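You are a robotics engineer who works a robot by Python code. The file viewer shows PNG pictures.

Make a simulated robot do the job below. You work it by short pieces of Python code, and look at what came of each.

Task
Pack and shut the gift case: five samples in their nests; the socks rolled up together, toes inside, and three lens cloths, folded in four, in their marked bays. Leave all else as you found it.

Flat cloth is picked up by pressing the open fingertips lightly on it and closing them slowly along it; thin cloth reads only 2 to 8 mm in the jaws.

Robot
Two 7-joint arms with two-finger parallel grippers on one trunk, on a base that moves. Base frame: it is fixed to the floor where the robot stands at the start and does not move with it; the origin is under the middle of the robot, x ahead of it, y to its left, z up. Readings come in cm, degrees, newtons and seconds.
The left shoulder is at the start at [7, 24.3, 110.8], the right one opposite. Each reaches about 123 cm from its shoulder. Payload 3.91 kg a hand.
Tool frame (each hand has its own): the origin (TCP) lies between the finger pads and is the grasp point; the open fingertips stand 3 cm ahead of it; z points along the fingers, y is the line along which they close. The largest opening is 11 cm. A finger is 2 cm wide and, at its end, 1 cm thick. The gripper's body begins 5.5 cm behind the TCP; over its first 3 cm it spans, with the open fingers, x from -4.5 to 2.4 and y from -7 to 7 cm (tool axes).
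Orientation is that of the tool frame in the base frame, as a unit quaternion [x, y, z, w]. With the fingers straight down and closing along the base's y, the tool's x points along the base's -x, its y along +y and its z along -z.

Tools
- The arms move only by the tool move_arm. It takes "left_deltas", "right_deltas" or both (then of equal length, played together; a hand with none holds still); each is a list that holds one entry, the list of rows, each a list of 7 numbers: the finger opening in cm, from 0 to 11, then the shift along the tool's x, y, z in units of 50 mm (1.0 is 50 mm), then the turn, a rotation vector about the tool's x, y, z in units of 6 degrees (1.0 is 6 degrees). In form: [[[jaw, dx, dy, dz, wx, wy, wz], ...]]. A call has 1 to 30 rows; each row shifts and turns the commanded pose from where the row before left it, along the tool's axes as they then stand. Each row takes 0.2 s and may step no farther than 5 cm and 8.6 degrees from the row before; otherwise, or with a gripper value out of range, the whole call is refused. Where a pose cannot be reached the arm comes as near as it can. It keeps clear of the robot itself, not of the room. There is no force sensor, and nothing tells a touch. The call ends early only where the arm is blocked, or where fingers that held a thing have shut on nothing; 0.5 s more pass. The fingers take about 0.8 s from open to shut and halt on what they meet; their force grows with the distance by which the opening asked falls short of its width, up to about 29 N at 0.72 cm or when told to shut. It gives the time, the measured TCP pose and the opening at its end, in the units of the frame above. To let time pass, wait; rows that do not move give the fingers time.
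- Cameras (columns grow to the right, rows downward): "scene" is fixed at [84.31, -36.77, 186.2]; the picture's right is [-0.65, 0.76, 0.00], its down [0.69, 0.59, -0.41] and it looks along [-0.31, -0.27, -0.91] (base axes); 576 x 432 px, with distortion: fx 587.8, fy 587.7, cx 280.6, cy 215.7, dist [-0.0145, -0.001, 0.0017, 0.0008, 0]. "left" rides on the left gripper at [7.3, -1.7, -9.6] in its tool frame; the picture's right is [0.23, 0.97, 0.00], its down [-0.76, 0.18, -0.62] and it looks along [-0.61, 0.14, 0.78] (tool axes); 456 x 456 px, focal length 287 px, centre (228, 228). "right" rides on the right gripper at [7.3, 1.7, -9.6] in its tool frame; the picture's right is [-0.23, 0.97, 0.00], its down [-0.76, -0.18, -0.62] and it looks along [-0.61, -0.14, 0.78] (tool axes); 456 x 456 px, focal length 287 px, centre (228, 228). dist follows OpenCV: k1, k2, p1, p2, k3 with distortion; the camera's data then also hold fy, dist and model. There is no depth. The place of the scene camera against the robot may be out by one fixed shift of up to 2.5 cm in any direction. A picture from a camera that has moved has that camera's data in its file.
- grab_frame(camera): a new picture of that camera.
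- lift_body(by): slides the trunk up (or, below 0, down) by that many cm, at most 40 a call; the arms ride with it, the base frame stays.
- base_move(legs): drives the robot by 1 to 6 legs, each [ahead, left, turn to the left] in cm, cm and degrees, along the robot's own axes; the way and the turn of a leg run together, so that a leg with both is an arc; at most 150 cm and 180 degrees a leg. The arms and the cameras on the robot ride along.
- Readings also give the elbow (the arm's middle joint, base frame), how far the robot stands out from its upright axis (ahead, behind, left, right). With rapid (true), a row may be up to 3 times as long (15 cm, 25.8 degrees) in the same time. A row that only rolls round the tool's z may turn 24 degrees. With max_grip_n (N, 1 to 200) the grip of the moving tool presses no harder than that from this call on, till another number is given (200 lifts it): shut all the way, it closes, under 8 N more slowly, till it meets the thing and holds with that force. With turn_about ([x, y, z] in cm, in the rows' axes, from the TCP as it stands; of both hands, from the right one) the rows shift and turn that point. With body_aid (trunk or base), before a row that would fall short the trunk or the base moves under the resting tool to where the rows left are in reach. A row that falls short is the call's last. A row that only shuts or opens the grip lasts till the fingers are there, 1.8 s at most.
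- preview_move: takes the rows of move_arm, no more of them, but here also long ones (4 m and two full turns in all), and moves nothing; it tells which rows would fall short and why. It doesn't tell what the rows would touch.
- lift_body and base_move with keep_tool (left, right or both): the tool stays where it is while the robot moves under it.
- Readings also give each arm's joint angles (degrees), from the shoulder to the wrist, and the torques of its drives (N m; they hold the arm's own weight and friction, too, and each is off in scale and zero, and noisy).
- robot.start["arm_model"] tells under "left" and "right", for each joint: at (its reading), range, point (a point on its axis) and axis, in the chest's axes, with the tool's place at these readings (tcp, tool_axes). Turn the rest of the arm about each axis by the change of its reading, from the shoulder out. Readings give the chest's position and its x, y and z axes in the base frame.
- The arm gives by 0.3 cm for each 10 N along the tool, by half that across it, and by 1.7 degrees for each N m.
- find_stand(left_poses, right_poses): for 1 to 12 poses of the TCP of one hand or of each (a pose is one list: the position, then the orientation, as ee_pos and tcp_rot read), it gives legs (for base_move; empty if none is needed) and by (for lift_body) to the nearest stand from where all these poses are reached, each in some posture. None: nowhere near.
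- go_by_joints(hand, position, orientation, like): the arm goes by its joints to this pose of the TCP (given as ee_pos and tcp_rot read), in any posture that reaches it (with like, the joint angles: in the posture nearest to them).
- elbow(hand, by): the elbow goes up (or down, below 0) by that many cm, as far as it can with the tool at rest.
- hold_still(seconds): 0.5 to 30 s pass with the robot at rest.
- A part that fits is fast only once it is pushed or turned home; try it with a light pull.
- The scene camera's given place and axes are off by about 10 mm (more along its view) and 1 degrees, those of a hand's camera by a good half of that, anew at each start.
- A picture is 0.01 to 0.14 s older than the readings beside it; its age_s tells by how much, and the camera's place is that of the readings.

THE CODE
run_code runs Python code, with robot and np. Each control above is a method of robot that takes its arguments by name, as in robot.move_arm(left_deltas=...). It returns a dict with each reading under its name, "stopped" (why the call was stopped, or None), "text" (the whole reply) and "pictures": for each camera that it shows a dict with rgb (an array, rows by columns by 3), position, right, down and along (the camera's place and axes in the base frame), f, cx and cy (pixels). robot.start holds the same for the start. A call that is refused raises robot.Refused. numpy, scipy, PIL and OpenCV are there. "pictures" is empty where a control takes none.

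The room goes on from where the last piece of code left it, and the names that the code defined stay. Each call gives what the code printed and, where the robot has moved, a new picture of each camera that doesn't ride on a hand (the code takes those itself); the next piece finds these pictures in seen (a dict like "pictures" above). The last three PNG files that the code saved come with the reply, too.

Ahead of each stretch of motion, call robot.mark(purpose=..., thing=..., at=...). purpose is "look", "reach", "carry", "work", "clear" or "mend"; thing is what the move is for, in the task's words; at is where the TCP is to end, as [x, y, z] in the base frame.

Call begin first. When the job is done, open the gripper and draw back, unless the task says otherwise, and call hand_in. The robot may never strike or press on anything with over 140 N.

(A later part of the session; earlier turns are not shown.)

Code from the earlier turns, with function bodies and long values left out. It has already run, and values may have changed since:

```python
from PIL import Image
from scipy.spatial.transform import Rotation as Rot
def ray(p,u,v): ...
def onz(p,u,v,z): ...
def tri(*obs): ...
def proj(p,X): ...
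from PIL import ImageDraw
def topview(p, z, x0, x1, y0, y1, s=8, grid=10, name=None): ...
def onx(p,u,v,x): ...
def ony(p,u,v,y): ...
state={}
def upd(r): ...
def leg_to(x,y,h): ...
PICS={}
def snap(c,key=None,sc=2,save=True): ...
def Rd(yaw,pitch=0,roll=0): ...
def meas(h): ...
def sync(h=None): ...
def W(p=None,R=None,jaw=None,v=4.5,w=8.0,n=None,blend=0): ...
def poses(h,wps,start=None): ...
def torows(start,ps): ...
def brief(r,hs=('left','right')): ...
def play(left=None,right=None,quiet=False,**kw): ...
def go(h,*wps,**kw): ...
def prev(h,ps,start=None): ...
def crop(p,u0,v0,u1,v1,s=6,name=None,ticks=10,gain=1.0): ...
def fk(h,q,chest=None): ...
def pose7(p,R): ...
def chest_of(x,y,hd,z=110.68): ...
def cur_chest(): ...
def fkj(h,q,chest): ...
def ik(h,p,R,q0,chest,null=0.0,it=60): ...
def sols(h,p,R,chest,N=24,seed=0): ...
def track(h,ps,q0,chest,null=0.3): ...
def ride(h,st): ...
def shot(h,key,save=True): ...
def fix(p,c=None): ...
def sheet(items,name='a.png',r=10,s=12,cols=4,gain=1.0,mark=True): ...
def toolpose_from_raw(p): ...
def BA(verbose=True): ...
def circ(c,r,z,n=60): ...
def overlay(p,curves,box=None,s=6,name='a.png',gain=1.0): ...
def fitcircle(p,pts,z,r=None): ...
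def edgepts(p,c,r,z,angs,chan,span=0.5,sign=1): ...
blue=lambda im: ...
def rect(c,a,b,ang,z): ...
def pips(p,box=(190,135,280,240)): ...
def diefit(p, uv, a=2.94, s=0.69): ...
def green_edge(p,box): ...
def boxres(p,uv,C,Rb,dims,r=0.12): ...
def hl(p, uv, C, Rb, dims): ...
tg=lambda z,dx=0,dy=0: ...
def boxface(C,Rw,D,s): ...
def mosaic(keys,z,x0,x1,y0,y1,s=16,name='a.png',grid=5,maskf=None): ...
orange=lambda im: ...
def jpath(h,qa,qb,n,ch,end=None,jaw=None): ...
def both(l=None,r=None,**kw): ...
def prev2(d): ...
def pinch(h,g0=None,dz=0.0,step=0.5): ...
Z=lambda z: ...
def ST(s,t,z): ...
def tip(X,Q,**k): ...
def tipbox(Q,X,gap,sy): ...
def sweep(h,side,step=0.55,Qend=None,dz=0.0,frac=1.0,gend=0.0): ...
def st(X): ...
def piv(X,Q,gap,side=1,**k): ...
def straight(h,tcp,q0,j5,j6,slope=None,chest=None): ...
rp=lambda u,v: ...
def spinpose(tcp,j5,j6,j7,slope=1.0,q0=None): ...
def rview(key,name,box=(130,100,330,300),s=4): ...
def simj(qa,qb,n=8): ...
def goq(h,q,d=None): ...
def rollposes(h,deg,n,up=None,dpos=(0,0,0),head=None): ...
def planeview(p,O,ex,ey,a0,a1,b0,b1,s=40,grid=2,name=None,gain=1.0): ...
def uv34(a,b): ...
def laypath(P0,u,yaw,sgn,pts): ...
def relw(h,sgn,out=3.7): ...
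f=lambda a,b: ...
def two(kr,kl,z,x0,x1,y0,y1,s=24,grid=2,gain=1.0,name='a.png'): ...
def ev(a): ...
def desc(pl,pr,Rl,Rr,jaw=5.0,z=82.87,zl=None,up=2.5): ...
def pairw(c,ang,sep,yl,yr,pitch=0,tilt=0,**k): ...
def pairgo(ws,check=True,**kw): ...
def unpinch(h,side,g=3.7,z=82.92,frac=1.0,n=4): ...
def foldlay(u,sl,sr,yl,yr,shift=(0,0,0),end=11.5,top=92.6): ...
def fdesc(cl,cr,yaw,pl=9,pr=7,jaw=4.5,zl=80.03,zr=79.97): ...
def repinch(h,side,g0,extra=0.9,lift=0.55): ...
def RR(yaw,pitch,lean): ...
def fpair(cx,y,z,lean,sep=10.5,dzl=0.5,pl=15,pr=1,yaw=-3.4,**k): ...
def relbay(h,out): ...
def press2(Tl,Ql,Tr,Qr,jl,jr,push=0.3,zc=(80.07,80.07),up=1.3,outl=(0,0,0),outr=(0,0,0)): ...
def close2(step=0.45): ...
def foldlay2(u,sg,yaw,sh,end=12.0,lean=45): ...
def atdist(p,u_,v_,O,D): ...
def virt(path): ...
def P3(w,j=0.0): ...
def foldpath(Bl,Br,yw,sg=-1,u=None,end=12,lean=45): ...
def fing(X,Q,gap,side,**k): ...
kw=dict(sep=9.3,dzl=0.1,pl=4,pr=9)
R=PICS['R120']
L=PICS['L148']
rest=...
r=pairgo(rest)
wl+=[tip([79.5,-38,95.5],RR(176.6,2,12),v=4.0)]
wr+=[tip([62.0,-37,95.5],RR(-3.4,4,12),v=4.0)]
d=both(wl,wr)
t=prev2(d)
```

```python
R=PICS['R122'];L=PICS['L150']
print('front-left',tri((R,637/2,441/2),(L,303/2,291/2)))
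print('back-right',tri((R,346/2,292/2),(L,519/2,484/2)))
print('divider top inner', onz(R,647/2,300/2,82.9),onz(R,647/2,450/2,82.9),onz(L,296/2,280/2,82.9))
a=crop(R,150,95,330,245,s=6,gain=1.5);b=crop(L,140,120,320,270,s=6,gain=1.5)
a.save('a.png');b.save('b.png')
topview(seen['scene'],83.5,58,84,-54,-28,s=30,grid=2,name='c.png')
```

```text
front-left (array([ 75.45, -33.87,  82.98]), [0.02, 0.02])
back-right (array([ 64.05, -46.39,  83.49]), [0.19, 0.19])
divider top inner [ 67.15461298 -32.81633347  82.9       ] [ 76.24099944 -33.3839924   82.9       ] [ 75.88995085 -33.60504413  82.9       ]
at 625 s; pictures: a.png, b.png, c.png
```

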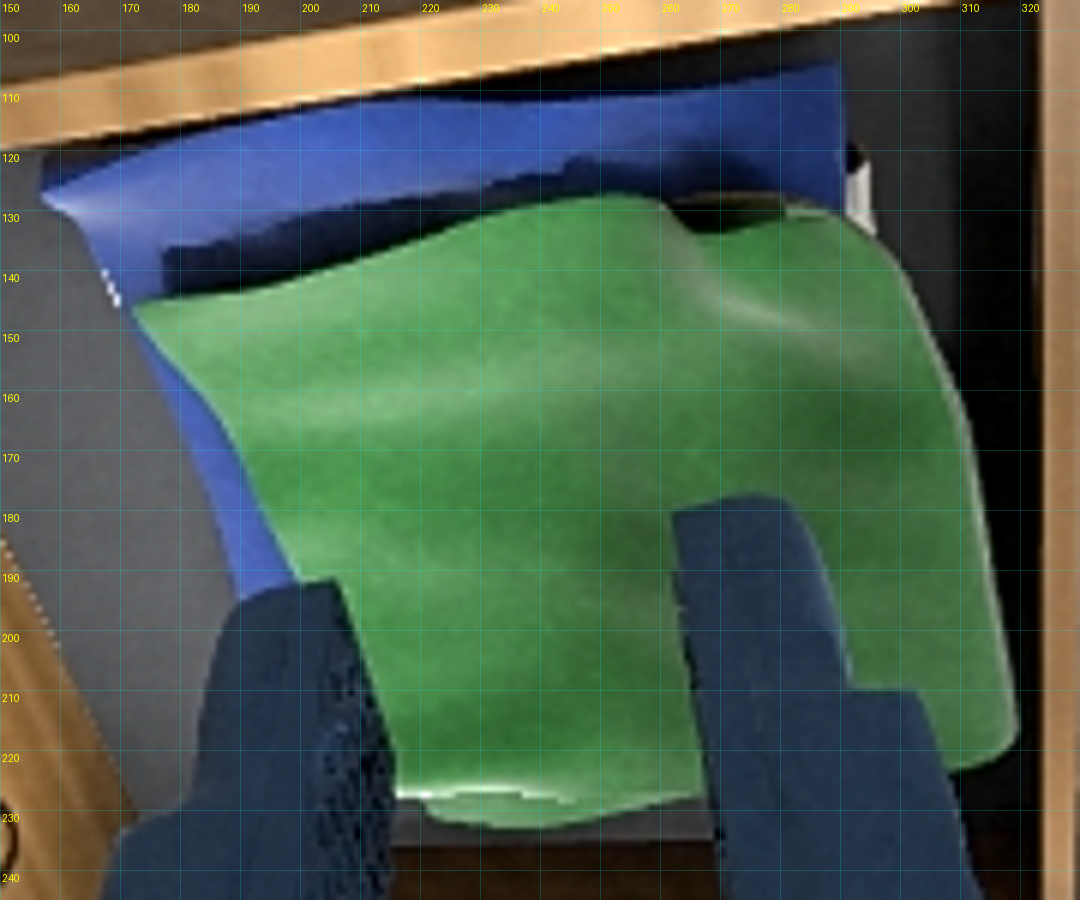

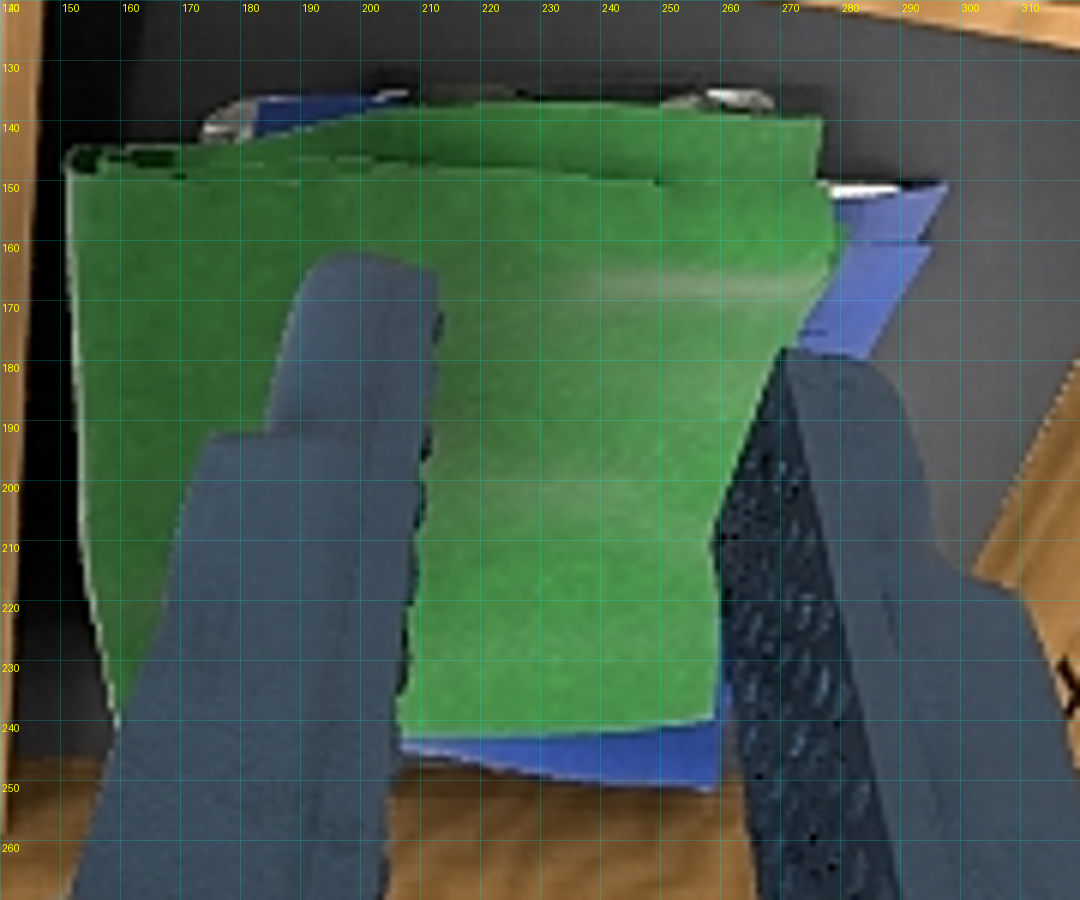

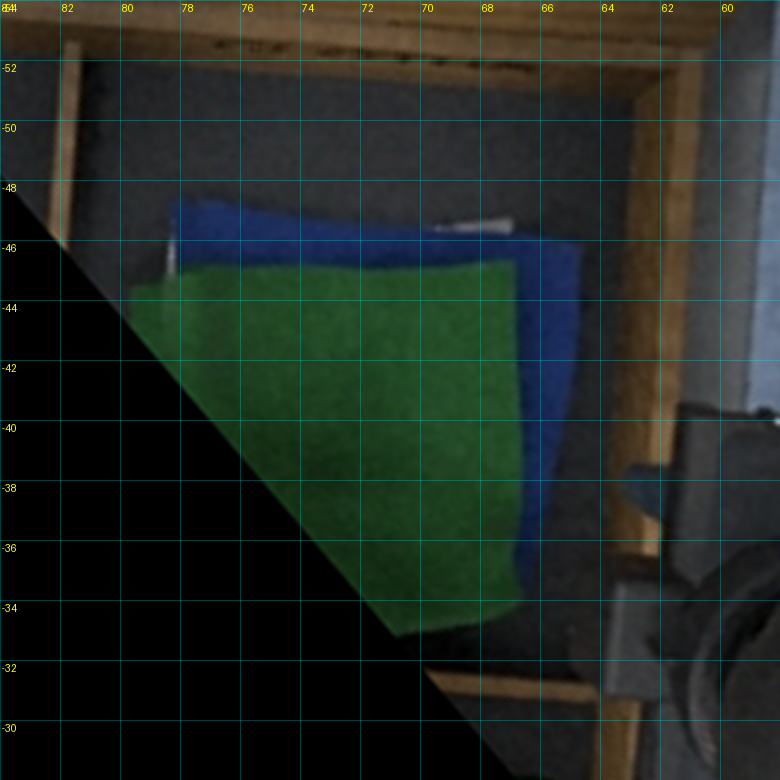

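```python
handle=np.array([79.5,-58,117.])
ks=[]
for k,p in PICS.items():
    try:
        if ((handle-np.array(p['position']))@np.array(p['along']))>3:
            uv=proj(p,handle)[0];H,Wd=p['rgb'].shape[:2]
            if 0<uv[0]<Wd and 0<uv[1]<H*(0.65 if 'hand' in p else 1): ks.append((k,uv.round(0).tolist(),np.round(p['position'],0).tolist()))
    except Exception as e: pass
print(ks)
sel=[k for k,_,_ in ks][:12]
im=Image.new('RGB',(456*4,456*3))
for i,k in enumerate(sel):
    a=Image.fromarray(PICS[k]['rgb']).crop((0,0,456,456));ImageDraw.Draw(a).text((4,4),k,fill=(255,255,0));im.paste(a,(456*(i%4),456*(i//4)))
im.save('a.png')
crop(seen['scene'],100,195,330,400,s=5,name='b.png')
```

```text
[('S0', [172.0, 323.0], [84.0, -37.0, 186.0]), ('L51', [279.0, 141.0], [157.0, -33.0, 105.0]), ('L52', [279.0, 140.0], [157.0, -33.0, 105.0]), ('L53', [306.0, 102.0], [142.0, -35.0, 105.0]), ('L54', [318.0, 114.0], [133.0, -35.0, 104.0]), ('L55', [142.0, 41.0], [132.0, -33.0, 119.0]), ('L58', [265.0, 190.0], [133.0, -33.0, 106.0]), ('L59', [265.0, 190.0], [133.0, -33.0, 106.0]), ('L60', [162.0, 95.0], [132.0, -32.0, 116.0])]
at 625 s; pictures: a.png, b.png
```

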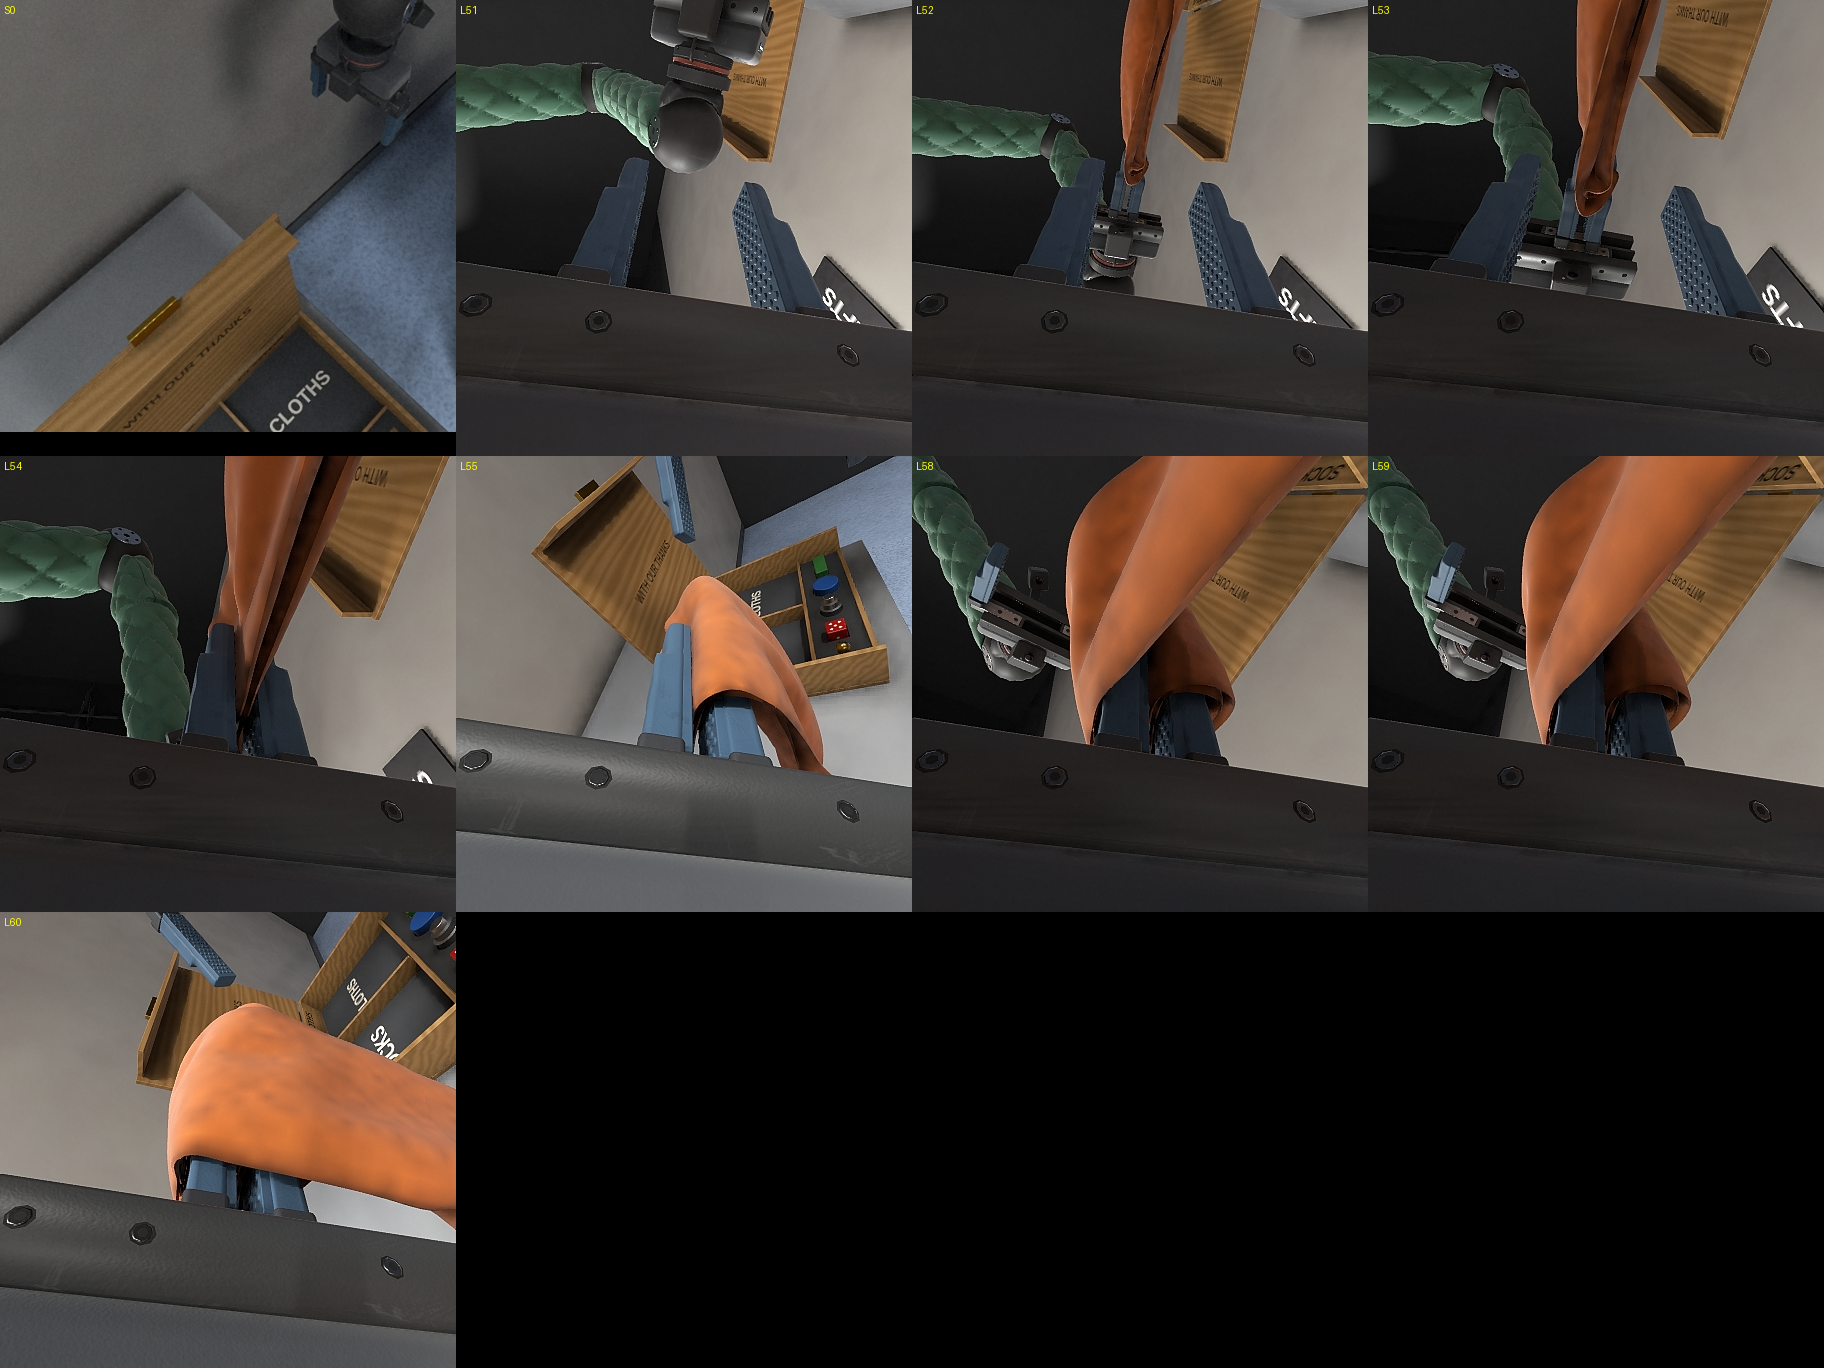

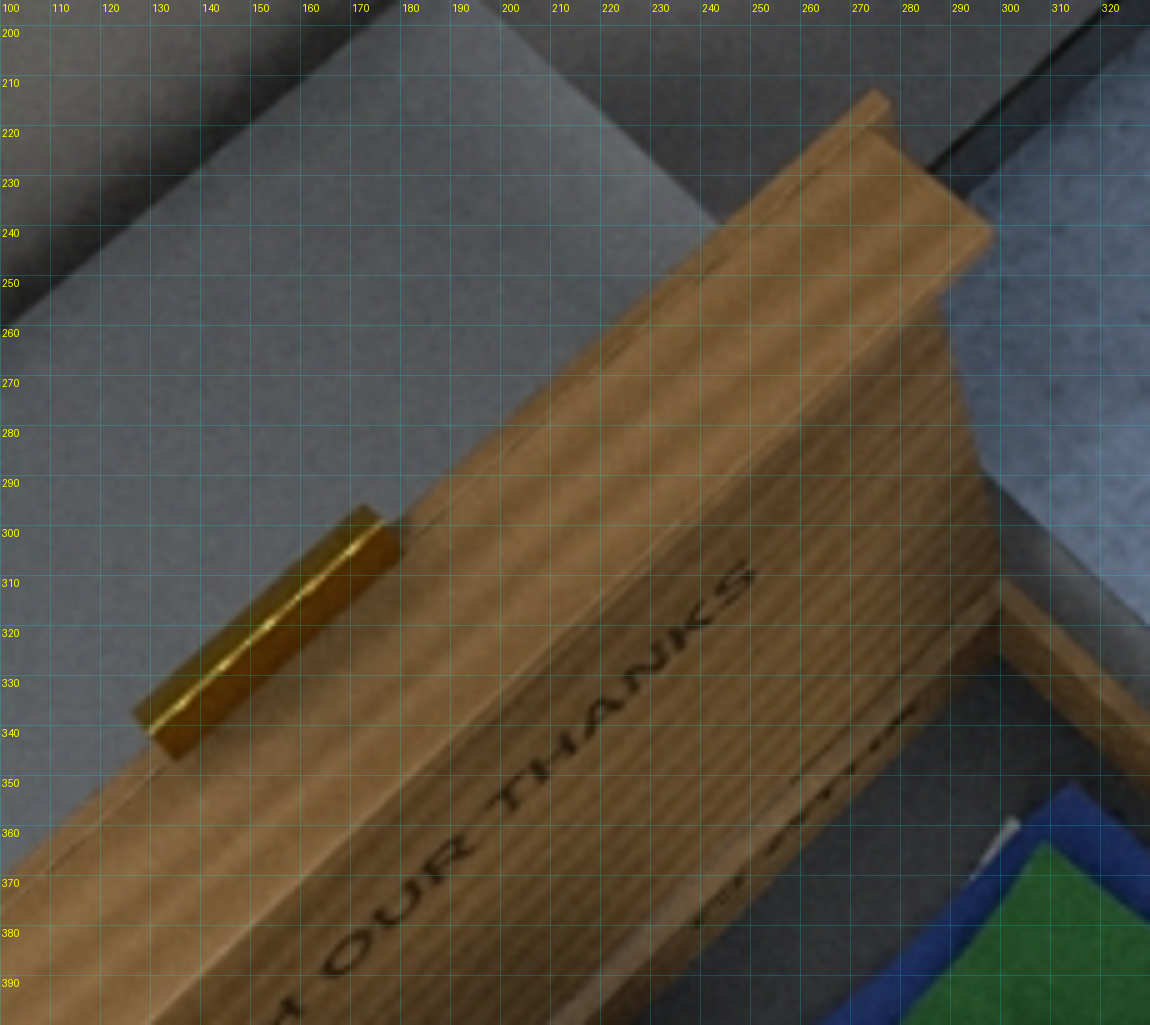

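```python
a=crop(PICS['L55'],70,0,200,120,s=8,gain=1.3);a.save('a.png')
b=crop(PICS['L60'],120,30,220,190,s=7,gain=1.3);b.save('b.png')
c1=crop(PICS['L52'],240,90,340,175,s=7,gain=1.3);c2=crop(PICS['L53'],265,65,370,150,s=7,gain=1.3)
im=Image.new('RGB',(c1.size[0]+c2.size[0],c1.size[1]));im.paste(c1,(0,0));im.paste(c2,(c1.size[0],0));im.save('c.png')
```

```text
at 625 s; pictures: a.png, b.png, c.png
```

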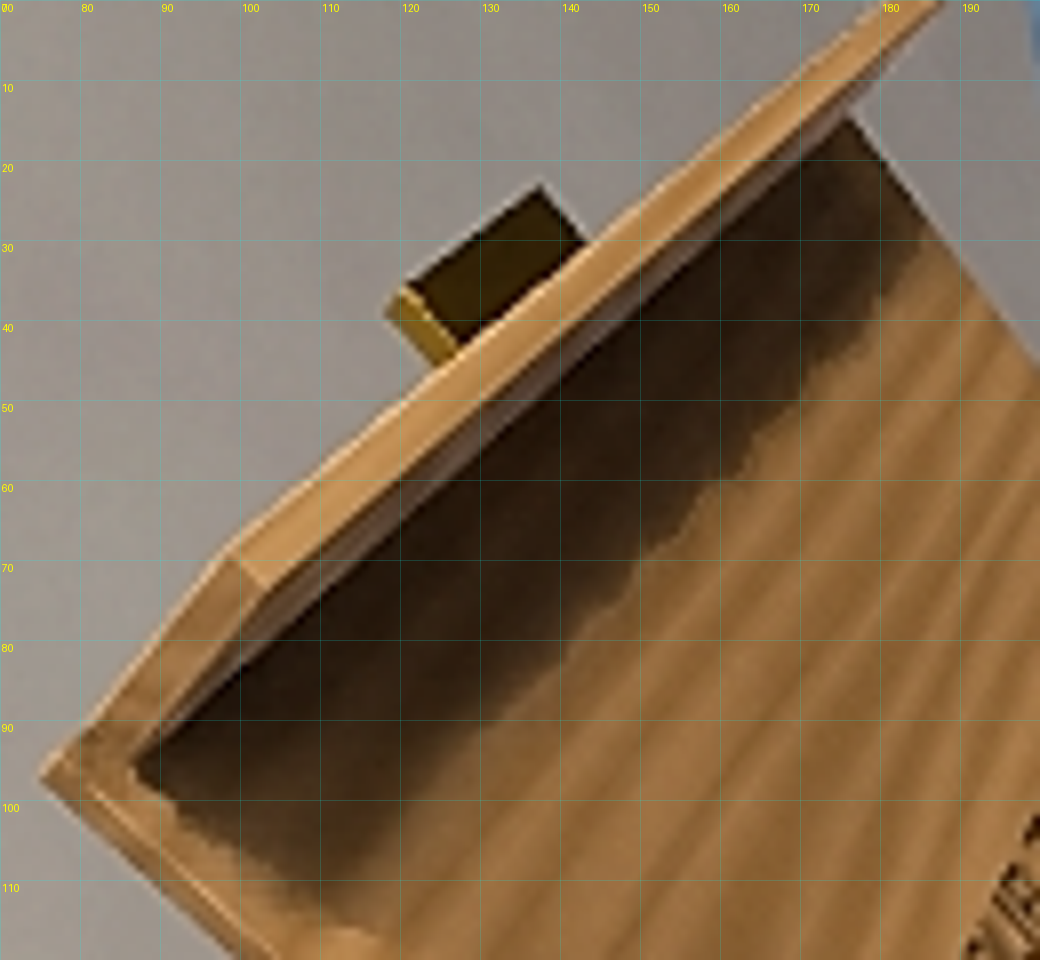

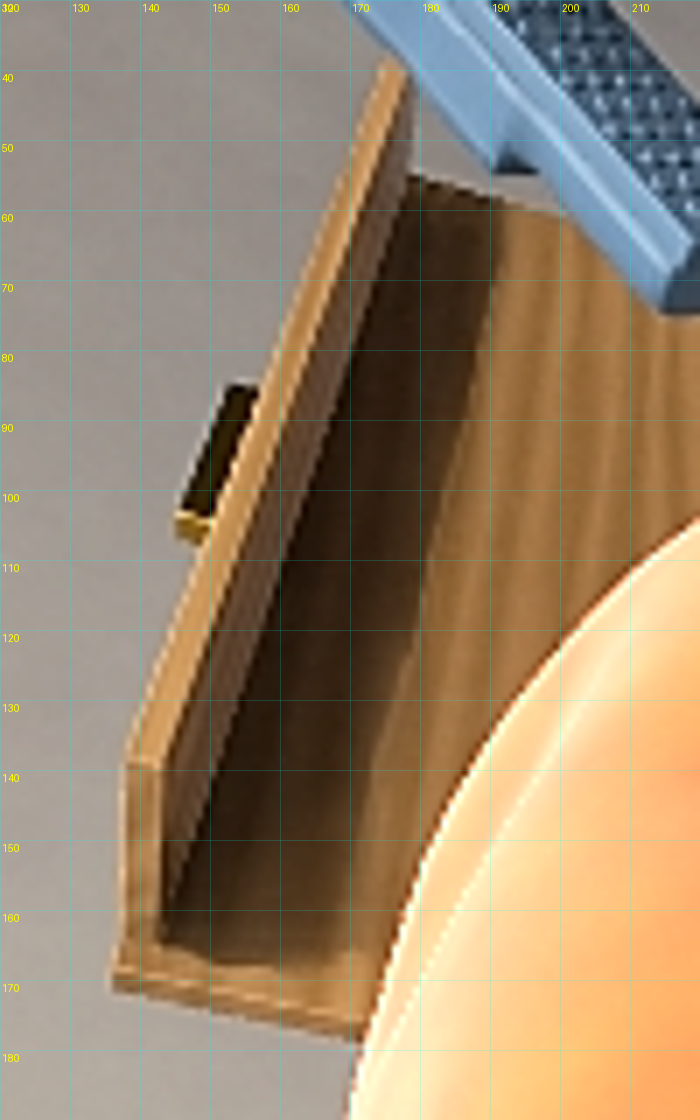

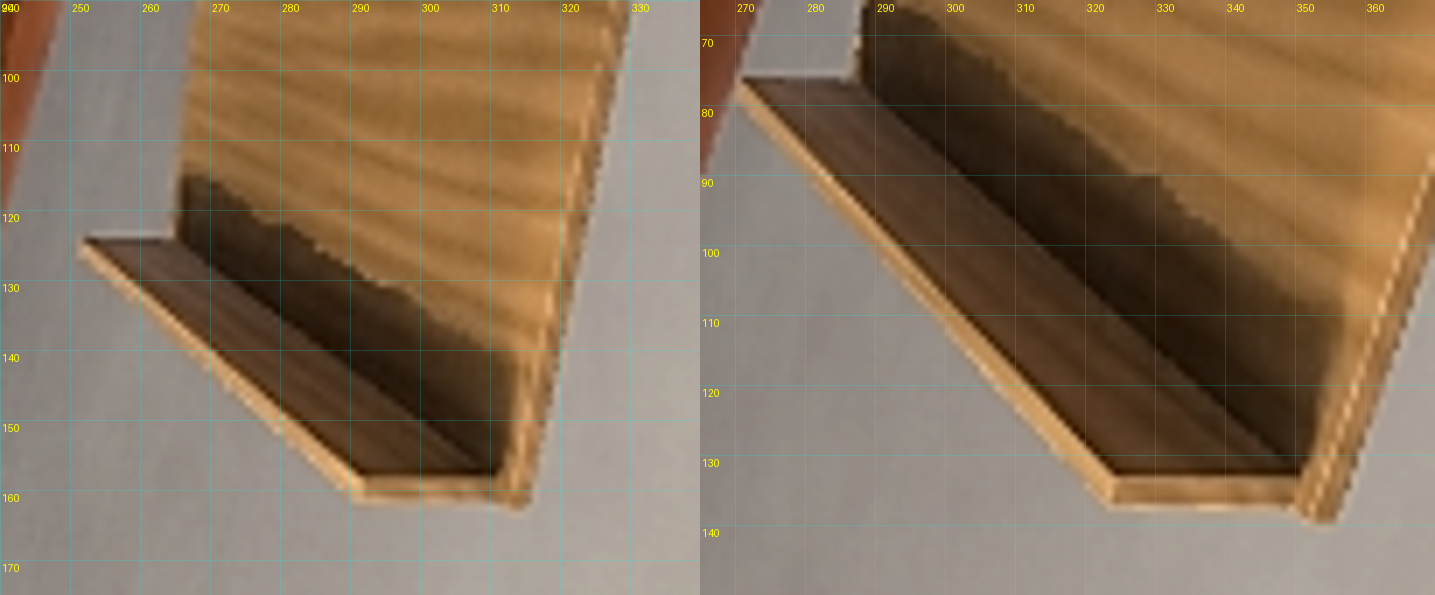

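```python
P=PICS
A1=tri((P['L55'],98.5,68.5),(P['L60'],138,138.5),(P['L52'],291,161.5),(P['L53'],323.5,137.5));print('apron tip outer +x',A1)
A2=tri((P['L55'],103.5,73.5),(P['L60'],142.8,139.3),(P['L52'],292,158),(P['L53'],324.3,133));print('apron tip inner +x',A2)
A3=tri((P['L55'],74.7,96.7),(P['L60'],135.7,171),(P['L52'],315.5,162.5),(P['L53'],355.5,139.7));print('lid corner back +x',A3)
A4=tri((P['L55'],86.5,95),(P['L60'],142.5,164.5),(P['L52'],311,157.7),(P['L53'],350.5,132.7));print('apron root inner +x',A4)
A5=tri((P['L55'],176,14.5),(P['L60'],178.5,55),(P['L52'],264.7,124),(P['L53'],286,76));print('apron root inner -x',A5)
# hinge-side features
R119,R120,R122,L147=P['R119'],P['R120'],P['R122'],P['L147']
print('lid lower corner +x',tri((R119,290/2,203/2),(L147,584/2,358/2)))
print('wall back outer top +x',tri((R119,294/2,195/2),(L147,575/2,348/2)))
print('lid lower corner -x',tri((R120,441/2,22/2),(R122,112/2,260/2)))
print('wall back outer top -x',tri((R120,456/2,11/2),(R122,123/2,250/2)))
S=dict(seen['scene']);print({k:v for k,v in S.items() if k!='rgb'})
print('scene pred',proj(S,[64.05,-46.39,83.49]),proj(S,[61.62,-47.12,82.94]))
print({k:v for k,v in P['S0'].items() if k!='rgb'})
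```

```text
apron tip outer +x (array([ 97.2 , -56.29, 117.98]), [0.06, 0.04, 0.09, 0.05])
apron tip inner +x (array([ 96.94, -56.31, 117.32]), [0.03, 0.07, 0.12, 0.05])
lid corner back +x (array([ 97.47, -61.59, 117.12]), [0.04, 0.04, 0.12, 0.05])
apron root inner +x (array([ 96.66, -60.63, 116.48]), [0.06, 0.07, 0.13, 0.03])
apron root inner -x (array([ 56.97, -58.44, 116.45]), [0.04, 0.06, 0.17, 0.14])
lid lower corner +x (array([ 98.6 , -55.47,  87.82]), [0.12, 0.12])
wall back outer top +x (array([ 98.59, -55.52,  86.88]), [0.06, 0.06])
lid lower corner -x (array([ 58.79, -52.79,  87.98]), [0.06, 0.06])
wall back outer top -x (array([ 58.77, -52.83,  87.15]), [0.04, 0.04])
{'position': array([ 84.31, -36.77, 186.2 ]), 'right': array([-0.6496,  0.7603,  0.    ]), 'down': array([ 0.692 ,  0.5913, -0.4141]), 'along': array([-0.3148, -0.269 , -0.9102]), 'f': 587.8, 'cx': 280.6, 'cy': 215.7, 'fy': 587.7, 'dist': array([-0.0145, -0.001 ,  0.0017,  0.0008,  0.    ]), 'model': 'radial', 'age_s': 0.093}
scene pred [[314.1724595  346.68909792]] [[319.48903337 334.18164028]]
{'position': array([ 84.31, -36.77, 186.2 ]), 'right': array([-0.6496,  0.7603,  0.    ]), 'down': array([ 0.692 ,  0.5913, -0.4141]), 'along': array([-0.3148, -0.269 , -0.9102]), 'f': 587.8, 'cx': 280.6, 'cy': 215.7, 'fy': 587.7, 'dist': array([-0.0145, -0.001 ,  0.0017,  0.0008,  0.    ]), 'model': 'radial', 'age_s': 0.057}
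at 625 s; pictures: none, as the robot has not moved
```

```python
from scipy.optimize import least_squares
CA=-3.8;O=np.array([58.77,-52.85,0]);ea=ev(CA);eb=ev(CA+90)
def toC(X): X=np.array(X,float)-O;return np.array([X@ea,X@eb,X[2]]).round(2)
def frC(a,b,z): return O+ea*a+eb*b+Z(z)
def ona(p,u,v,a):
    o,d=ray(p,u,v);return o+d*(a-(o-O)@ea)/(d@ea)
for nm,a,obs in(('lid corner back',39.9,[('L55',74.7,96.7),('L60',135.7,171),('L52',315.5,162.5),('L53',355.5,139.7)]),
              ('apron tip outer',39.2,[('L55',98.5,68.5),('L60',138,138.5),('L52',291,161.5),('L53',323.5,137.5)]),
              ('apron root inner',39.2,[('L55',86.5,95),('L60',142.5,164.5),('L52',311,157.7),('L53',350.5,132.7)])):
    print(nm,[toC(ona(P[k],u,v,a)).tolist() for k,u,v in obs])
print('tri',[toC(x[0]).tolist() for x in(A1,A2,A3,A4,A5)])
for nm,a,obs in(('tab near front',22.5,[('L55',120.3,35.7),('L60',145.3,102.7)]),('tab near back',22.5,[('L55',117.8,39),('L60',145,106)]),('tab far front',17.5,[('L55',137.7,23),('L60',152.5,85)])):
    print(nm,[toC(ona(P[k],u,v,a)).tolist() for k,u,v in obs])
# scene correction: rotation + shift with priors
known=[([64.05,-46.39,83.49],(308.7,363.3)),([61.62,-47.12,82.94],(314.7,351.8)),([58.77,-52.83,87.15],(300.3,310.8)),([75.14,-48.54,81.15],(257.5,406))]
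def Sfix(x):
    s=dict(S);Rr=Rot.from_rotvec(np.radians(x[3:]));s['position']=S['position']+x[:3]
    for k in('right','down','along'): s[k]=Rr.apply(S[k])
    return s
def res(x):
    s=Sfix(x);return np.concatenate([(proj(s,X)[0]-uv)/0.8 for X,uv in known]+[x[:3]/1.2,x[3:]/0.6])
f=least_squares(res,np.zeros(6));print(f.x.round(2),res(f.x).round(1));S2=Sfix(f.x)
for nm,u,v,zs in(('lid corner -x back',275,212.5,(116.5,117,117.5)),('lid corner -x front',278.3,216,(116.6,117.1,117.6)),('apron tip -x',298.7,241,(117.5,118,118.5)),('tab near front',129.5,342,(119,119.5,120)),('tab near back',126,337.5,(119,119.5,120)),('tab far front',176.7,299.5,(119,119.5,120)),('tab root near',135,347.3,(116.7,117.2))):
    print(nm,[toC(onz(S2,u,v,z)).tolist() for z in zs])
```

```text
lid corner back [[39.9, -5.5, 117.2], [39.9, -5.51, 117.12], [39.9, -5.72, 116.86], [39.9, -5.65, 116.97]]
apron tip outer [[39.2, -0.38, 118.05], [39.2, -0.43, 117.93], [39.2, -0.51, 117.78], [39.2, -0.59, 117.81]]
apron root inner [[39.2, -4.45, 116.6], [39.2, -4.53, 116.49], [39.2, -4.69, 116.19], [39.2, -4.69, 116.26]]
tri [[38.57, -0.89, 117.98], [38.32, -0.92, 117.32], [39.19, -6.16, 117.12], [38.32, -5.25, 116.48], [-1.43, -5.7, 116.45]]
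tab near front [[22.5, -5.73, 119.32], [22.5, -5.64, 119.27]]
tab near back [[22.5, -6.47, 119.19], [22.5, -6.28, 119.19]]
tab far front [[17.5, -4.57, 119.27], [17.5, -4.73, 119.14]]
[-1.41 -0.42  0.66 -0.27  0.71  0.35] [ 0.1 -0.2 -0.5 -1.6  0.5  0.6 -0.   0.9 -1.2 -0.3  0.5 -0.4  1.2  0.6]
lid corner -x back [[-0.52, -6.65, 116.5], [-0.35, -6.48, 117.0], [-0.19, -6.31, 117.5]]
lid corner -x front [[-0.43, -5.94, 116.6], [-0.27, -5.78, 117.1], [-0.1, -5.61, 117.6]]
apron tip -x [[0.54, -1.31, 117.5], [0.7, -1.18, 118.0], [0.86, -1.04, 118.5]]
tab near front [[23.97, -6.05, 119.0], [23.96, -5.87, 119.5], [23.95, -5.7, 120.0]]
tab near back [[23.92, -6.74, 119.0], [23.91, -6.57, 119.5], [23.91, -6.39, 120.0]]
tab far front [[16.75, -6.01, 119.0], [16.8, -5.84, 119.5], [16.84, -5.67, 120.0]]
tab root near [[23.94, -5.87, 116.7], [23.93, -5.71, 117.2]]
at 625 s; pictures: none, as the robot has not moved
```

```python
a=crop(P['L149'],350,230,456,320,s=8,gain=1.3);b=crop(P['R121'],0,200,70,290,s=8,gain=1.5)
im=Image.new('RGB',(a.size[0]+b.size[0],720));im.paste(a,(0,0));im.paste(b,(a.size[0],0));im.save('a.png')
a=crop(P['R122'],40,115,130,225,s=8,gain=1.5);b=crop(P['R120'],200,0,270,140,s=6,gain=1.5)
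im=Image.new('RGB',(a.size[0]+b.size[0],880));im.paste(a,(0,0));im.paste(b,(a.size[0],0));im.save('b.png')
print('front wall', [toC(onz(P['L150'],u/2,v/2,82.9)).tolist() for u,v in((0,85),(108,510),(22,0),(121,508))],[toC(onz(P['R122'],u/2,v/2,82.9)).tolist() for u,v in((905,148),(781,610),(912,200),(797,610))])
```

```text
front wall [[21.12, 29.8, 82.9], [1.09, 29.41, 82.9], [23.57, 28.68, 82.9], [1.27, 28.77, 82.9]] [[2.2, 28.82, 82.9], [31.44, 29.24, 82.9], [4.04, 29.51, 82.9], [31.34, 30.18, 82.9]]
at 625 s; pictures: a.png, b.png
```

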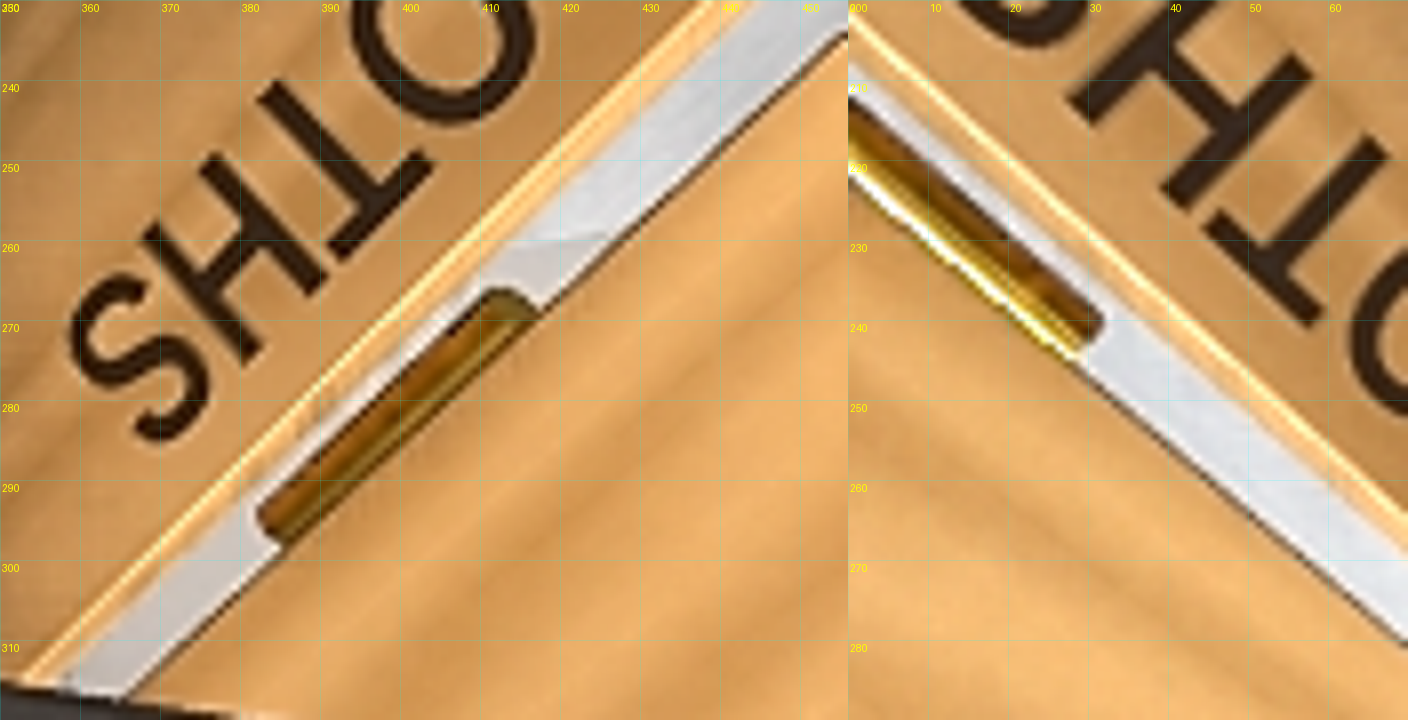

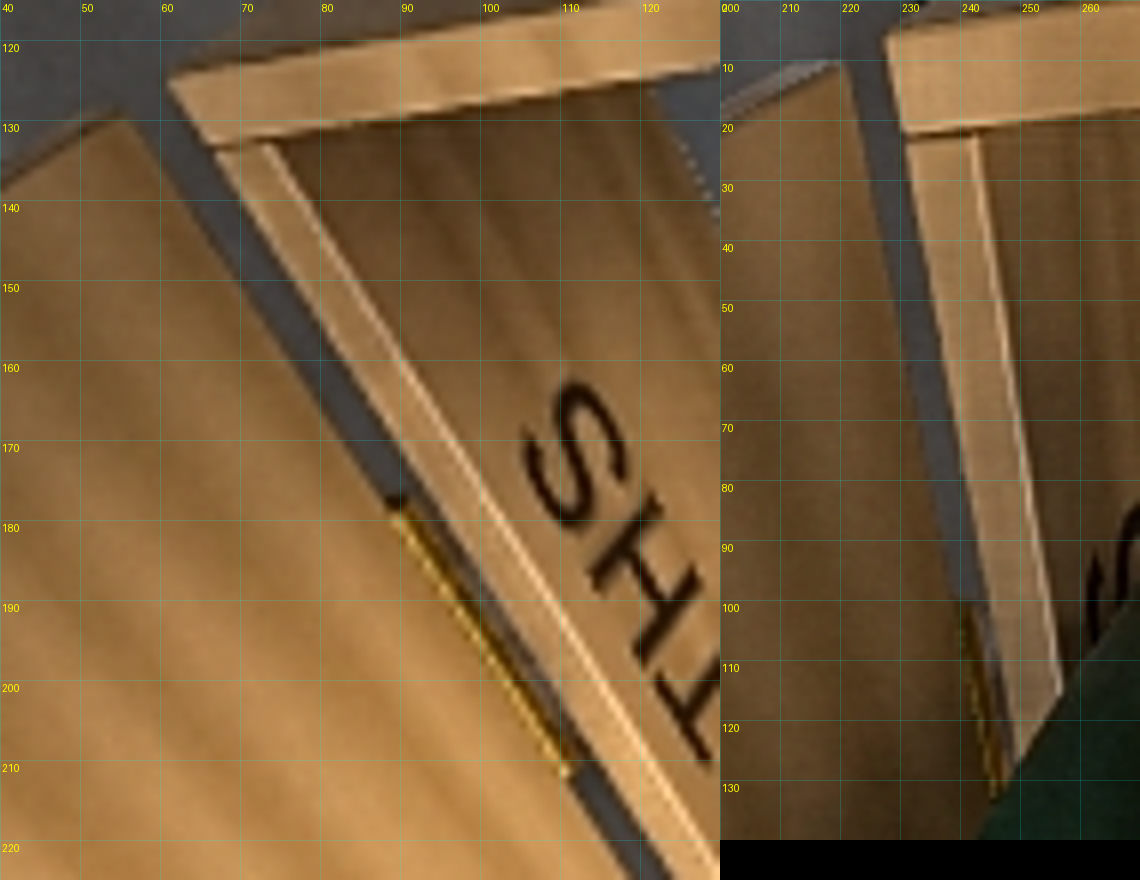

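```python
print(toC(tri((P['L149'],413.5,270),(P['R121'],27.5,241),(P['R122'],109,213),(P['R120'],242,133))[0]),tri((P['L149'],413.5,270),(P['R121'],27.5,241),(P['R122'],109,213),(P['R120'],242,133))[1])
print(toC(tri((P['L149'],385.5,295.5),(P['R122'],87.5,179),(P['R120'],237,100))[0]))
HB,HZ=-0.35,87.6
def RL(lean,pitch=0): return Rot.from_rotvec(ea*np.radians(-lean))*Rd(CA,pitch)
def lidpt(th,r,a=20,n=0):
    t=np.radians(th);return frC(a,HB+r*np.cos(t)-n*np.sin(t),HZ+r*np.sin(t)+n*np.cos(t))
def lidw(th,r=30.55,n=0,rel=0,a=20,pitch=0,**k): return tip(lidpt(th,r,a,n),RL(90-th-rel,pitch),**k)
path=[tip([66,-41,112],RL(8),jaw=4),tip([74,-48,125],RL(0),jaw=4),lidw(100,34,jaw=3.5),lidw(100,jaw=3.5)]+[lidw(t) for t in range(90,-1,-10)]
Lpark=tip([113,-36,93],Rd(176,30),jaw=6)
print(virt([(P3(Lpark,6),P3(w,3)) for w in path]))
ch=cur_chest();q=np.array(state['right_joint angles'],float)
for w in path:
    q,n,pts=ik('right',w['p'],w['R'],q,ch);print(w['p'].round(1),round(n,2),q.round(0),pts[3].round(0),pts[5].round(0))
print(state['stands out'],state['robot x, y, heading'],ch[0])
```

```text
[ 8.57 -0.53 87.45] [0.07, 0.43, 0.65, 1.1]
[ 4.96 -0.39 87.52]
right hand would fall short: row 9, 10, 11, 12, 13, 14 (row 9: joint 4 at its end (1 is at the shoulder); short by 2.7 cm and 5.0 degrees; another posture of the arm reaches the last pose; with body_aid the robot looks for a place from which the rows are in reach)
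[ 66.  -40.6 115. ] 0.0 [ 104.   68. -106.  125.   86.  -80.  -34.] [ 30.  -4. 139.] [ 66. -38. 134.]
[ 74. -48. 128.] 0.0 [ 111.   53. -101.  112.  103.  -91.  -33.] [ 36. -15. 146.] [ 74. -48. 147.]
[ 78.3 -60.9 124. ] 0.0 [ 105.   38. -102.   89.  109.  -94.  -42.] [ 46. -26. 145.] [ 78. -64. 143.]
[ 78.3 -60.3 120.6] 0.0 [ 103.   39. -103.   90.  108.  -92.  -41.] [ 46. -26. 143.] [ 78. -64. 139.]
[ 78.7 -54.5 121.2] 0.01 [ 106.   45. -104.  105.  100.  -85.  -33.] [ 41. -21. 144.] [ 79. -55. 140.]
[ 79.1 -48.7 120.6] 0.01 [ 108.   50. -105.  117.   90.  -79.  -25.] [ 38. -18. 144.] [ 79. -45. 139.]
[ 79.5 -43.1 119.1] 0.01 [ 108.   54. -107.  129.   77.  -76.  -15.] [ 36. -14. 144.] [ 80. -37. 137.]
[ 79.8 -37.8 116.7] 0.01 [ 107.   58. -110.  140.   61.  -76.   -4.] [ 34. -12. 142.] [ 80. -28. 133.]
[ 80.1 -33.  113.3] 4.18 [ 103.   59. -114.  144.   41.  -79.    6.] [ 33. -11. 139.] [ 80. -24. 128.]
[ 80.4 -28.9 109.2] 9.98 [  95.   60. -120.  144.   18.  -84.   13.] [ 33. -11. 135.] [ 79. -22. 119.]
[ 80.6 -25.5 104.4] 10.38 [  86.   58. -128.  144.   -8.  -92.   18.] [ 33. -12. 129.] [ 79. -16. 109.]
[ 80.8 -23.1  99.1] 5.48 [  76.   53. -135.  144.  -30. -100.   22.] [ 36. -14. 123.] [ 81.  -8. 102.]
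[ 80.9 -21.6  93.4] 0.01 [  69.   49. -139.  142.  -46. -106.   25.] [ 38. -16. 118.] [82. -3. 97.]
[ 80.9 -21.   87.6] 0.02 [  63.   44. -140.  132.  -58. -112.   28.] [ 41. -16. 113.] [82. -2. 88.]
[69.0, 27.0, 35.0, 85.0] [104.92, 19.78, -95.0] [104.53  18.93 133.79]
at 625 s; pictures: scene
```

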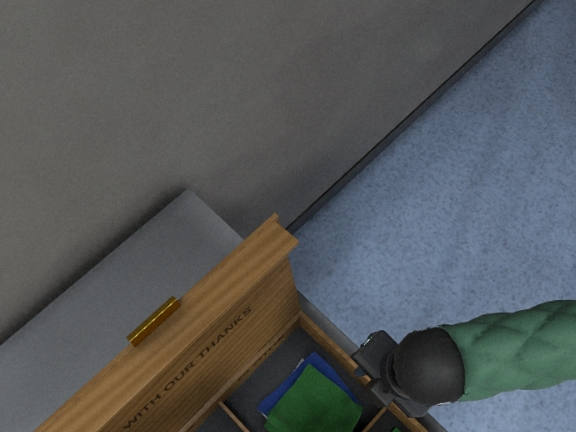

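```python
HB,HZ=-0.42,87.52
def RLl(lean,pitch=0): return Rot.from_rotvec(ea*np.radians(-lean))*Rd(CA+180,pitch)
def lidl(th,r=30.6,n=0,rel=0,a=20,pitch=0,**k): return tip(lidpt(th,r,a,n),RLl(90-th-rel,pitch),**k)
Rpark=tip([45,-34,93],Rd(-3.8,30),jaw=6)
for pe in(0,15,25):
    path=[tip([80,-41,112],RLl(8),jaw=4),tip([80,-48,125],RLl(0),jaw=4),lidl(100,34,jaw=3.5,pitch=pe),lidl(100,jaw=3.5,pitch=pe)]+[lidl(t,pitch=pe) for t in range(90,-1,-10)]
    print(pe,virt([(P3(w,3),P3(Rpark,6)) for w in path]))
    q=np.array(state['left_joint angles'],float)
    for w in path:
        q,n,pts=ik('left',w['p'],w['R'],q,ch,null=0.3)
        if pe!=25: print(w['p'].round(1),round(n,2),q.round(0),pts[3].round(0),pts[5].round(0))
```

```text
0 left hand would fall short: row 13, 14 (row 13: the arm would meet the robot's body; short by 4.2 cm and 7.0 degrees; another posture of the arm reaches the last pose; with body_aid the robot looks for a place from which the rows are in reach)
[ 80.  -40.6 115. ] 0.0 [ 99.  10. -99. 106.  88. -82.   8.] [129. -43. 142.] [ 80. -38. 134.]
[ 80. -48. 128.] 0.0 [106.  10. -95.  93. 105. -88.  -7.] [130. -42. 148.] [ 80. -48. 147.]
[ 78.3 -61.  124. ] 0.0 [ 99.   3. -94.  68. 108. -94. -24.] [123. -43. 142.] [ 78. -64. 143.]
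[ 78.3 -60.4 120.6] 0.0 [ 97.   4. -94.  69. 106. -93. -24.] [124. -43. 140.] [ 78. -64. 139.]
[ 78.7 -54.6 121.1] 0.0 [ 99.   8. -95.  84.  99. -87. -13.] [127. -43. 142.] [ 79. -55. 140.]
[ 79.1 -48.8 120.6] 0.0 [102.   9. -97.  97.  91. -83.  -2.] [129. -43. 144.] [ 79. -45. 139.]
[ 79.5 -43.1 119.1] 0.0 [ 104.    9. -100.  107.   81.  -82.   11.] [129. -42. 146.] [ 80. -37. 137.]
[ 79.8 -37.8 116.6] 0.0 [ 106.    7. -104.  116.   70.  -83.   23.] [126. -42. 147.] [ 80. -28. 133.]
[ 80.1 -33.  113.3] 0.0 [ 107.    1. -109.  122.   60.  -87.   36.] [122. -41. 148.] [ 81. -21. 128.]
[ 80.4 -28.9 109.1] 0.0 [ 106.   -6. -115.  125.   52.  -94.   48.] [115. -40. 147.] [ 81. -14. 121.]
[ 80.6 -25.6 104.3] 0.0 [ 102.  -13. -122.  125.   44. -104.   56.] [109. -39. 143.] [ 82.  -9. 114.]
[ 80.8 -23.1  99. ] 0.09 [  96.  -19. -129.  122.   36. -115.   61.] [104. -38. 137.] [ 82.  -5. 106.]
[ 80.9 -21.6  93.4] 0.0 [ 20.   7. -85. 117. -61. -97. -19.] [130.  -8.  83.] [82. -3. 97.]
[ 80.9 -21.1  87.5] 0.0 [ -3.   5. -69. 109. -86. -70. -14.] [130.  12.  80.] [82. -2. 88.]
15 every row is in reach
[ 80.  -40.6 115. ] 0.0 [ 99.  10. -99. 106.  88. -82.   8.] [129. -43. 142.] [ 80. -38. 134.]
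[ 80. -48. 128.] 0.0 [106.  10. -95.  93. 105. -88.  -7.] [130. -42. 148.] [ 80. -48. 147.]
[ 79.  -61.  123.9] 0.0 [ 93.   9. -85.  74. 106. -86. -23.] [129. -44. 136.] [ 84. -65. 142.]
[ 79.1 -60.5 120.5] 0.0 [ 90.  10. -85.  75. 104. -85. -22.] [129. -44. 134.] [ 84. -64. 139.]
[ 79.5 -54.6 121. ] 0.0 [ 92.  14. -87.  90.  95. -79. -13.] [133. -44. 136.] [ 84. -55. 139.]
[ 79.9 -48.8 120.5] 0.0 [ 94.  16. -89. 102.  85. -75.  -3.] [135. -43. 137.] [ 85. -46. 139.]
[ 80.2 -43.2 119. ] 0.0 [ 95.  16. -92. 112.  72. -75.   8.] [135. -43. 138.] [ 86. -37. 136.]
[ 80.6 -37.9 116.5] 0.0 [ 96.  14. -97. 121.  59. -78.  19.] [134. -43. 139.] [ 86. -29. 132.]
[ 80.9 -33.2 113.2] 0.0 [  96.   11. -103.  127.   45.  -84.   29.] [130. -44. 138.] [ 87. -22. 127.]
[ 81.2 -29.  109.1] 0.0 [  93.    6. -109.  130.   31.  -93.   36.] [126. -44. 135.] [ 87. -15. 121.]
[ 81.4 -25.7 104.3] 0.0 [  76.    6. -109.  131.    9. -107.   25.] [126. -42. 120.] [ 87. -10. 113.]
[ 81.6 -23.2  99. ] 0.0 [ 10.   7. -71. 128. -45. -80. -35.] [131.  -0.  81.] [ 88.  -6. 105.]
[ 81.7 -21.7  93.3] 0.0 [ -0.   9. -68. 122. -62. -64. -30.] [133.   9.  80.] [88. -4. 97.]
[ 81.7 -21.2  87.5] 0.0 [ -1.  11. -69. 114. -79. -58. -15.] [136.   9.  80.] [88. -3. 88.]
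25 every row is in reach
at 625 s; pictures: scene
```

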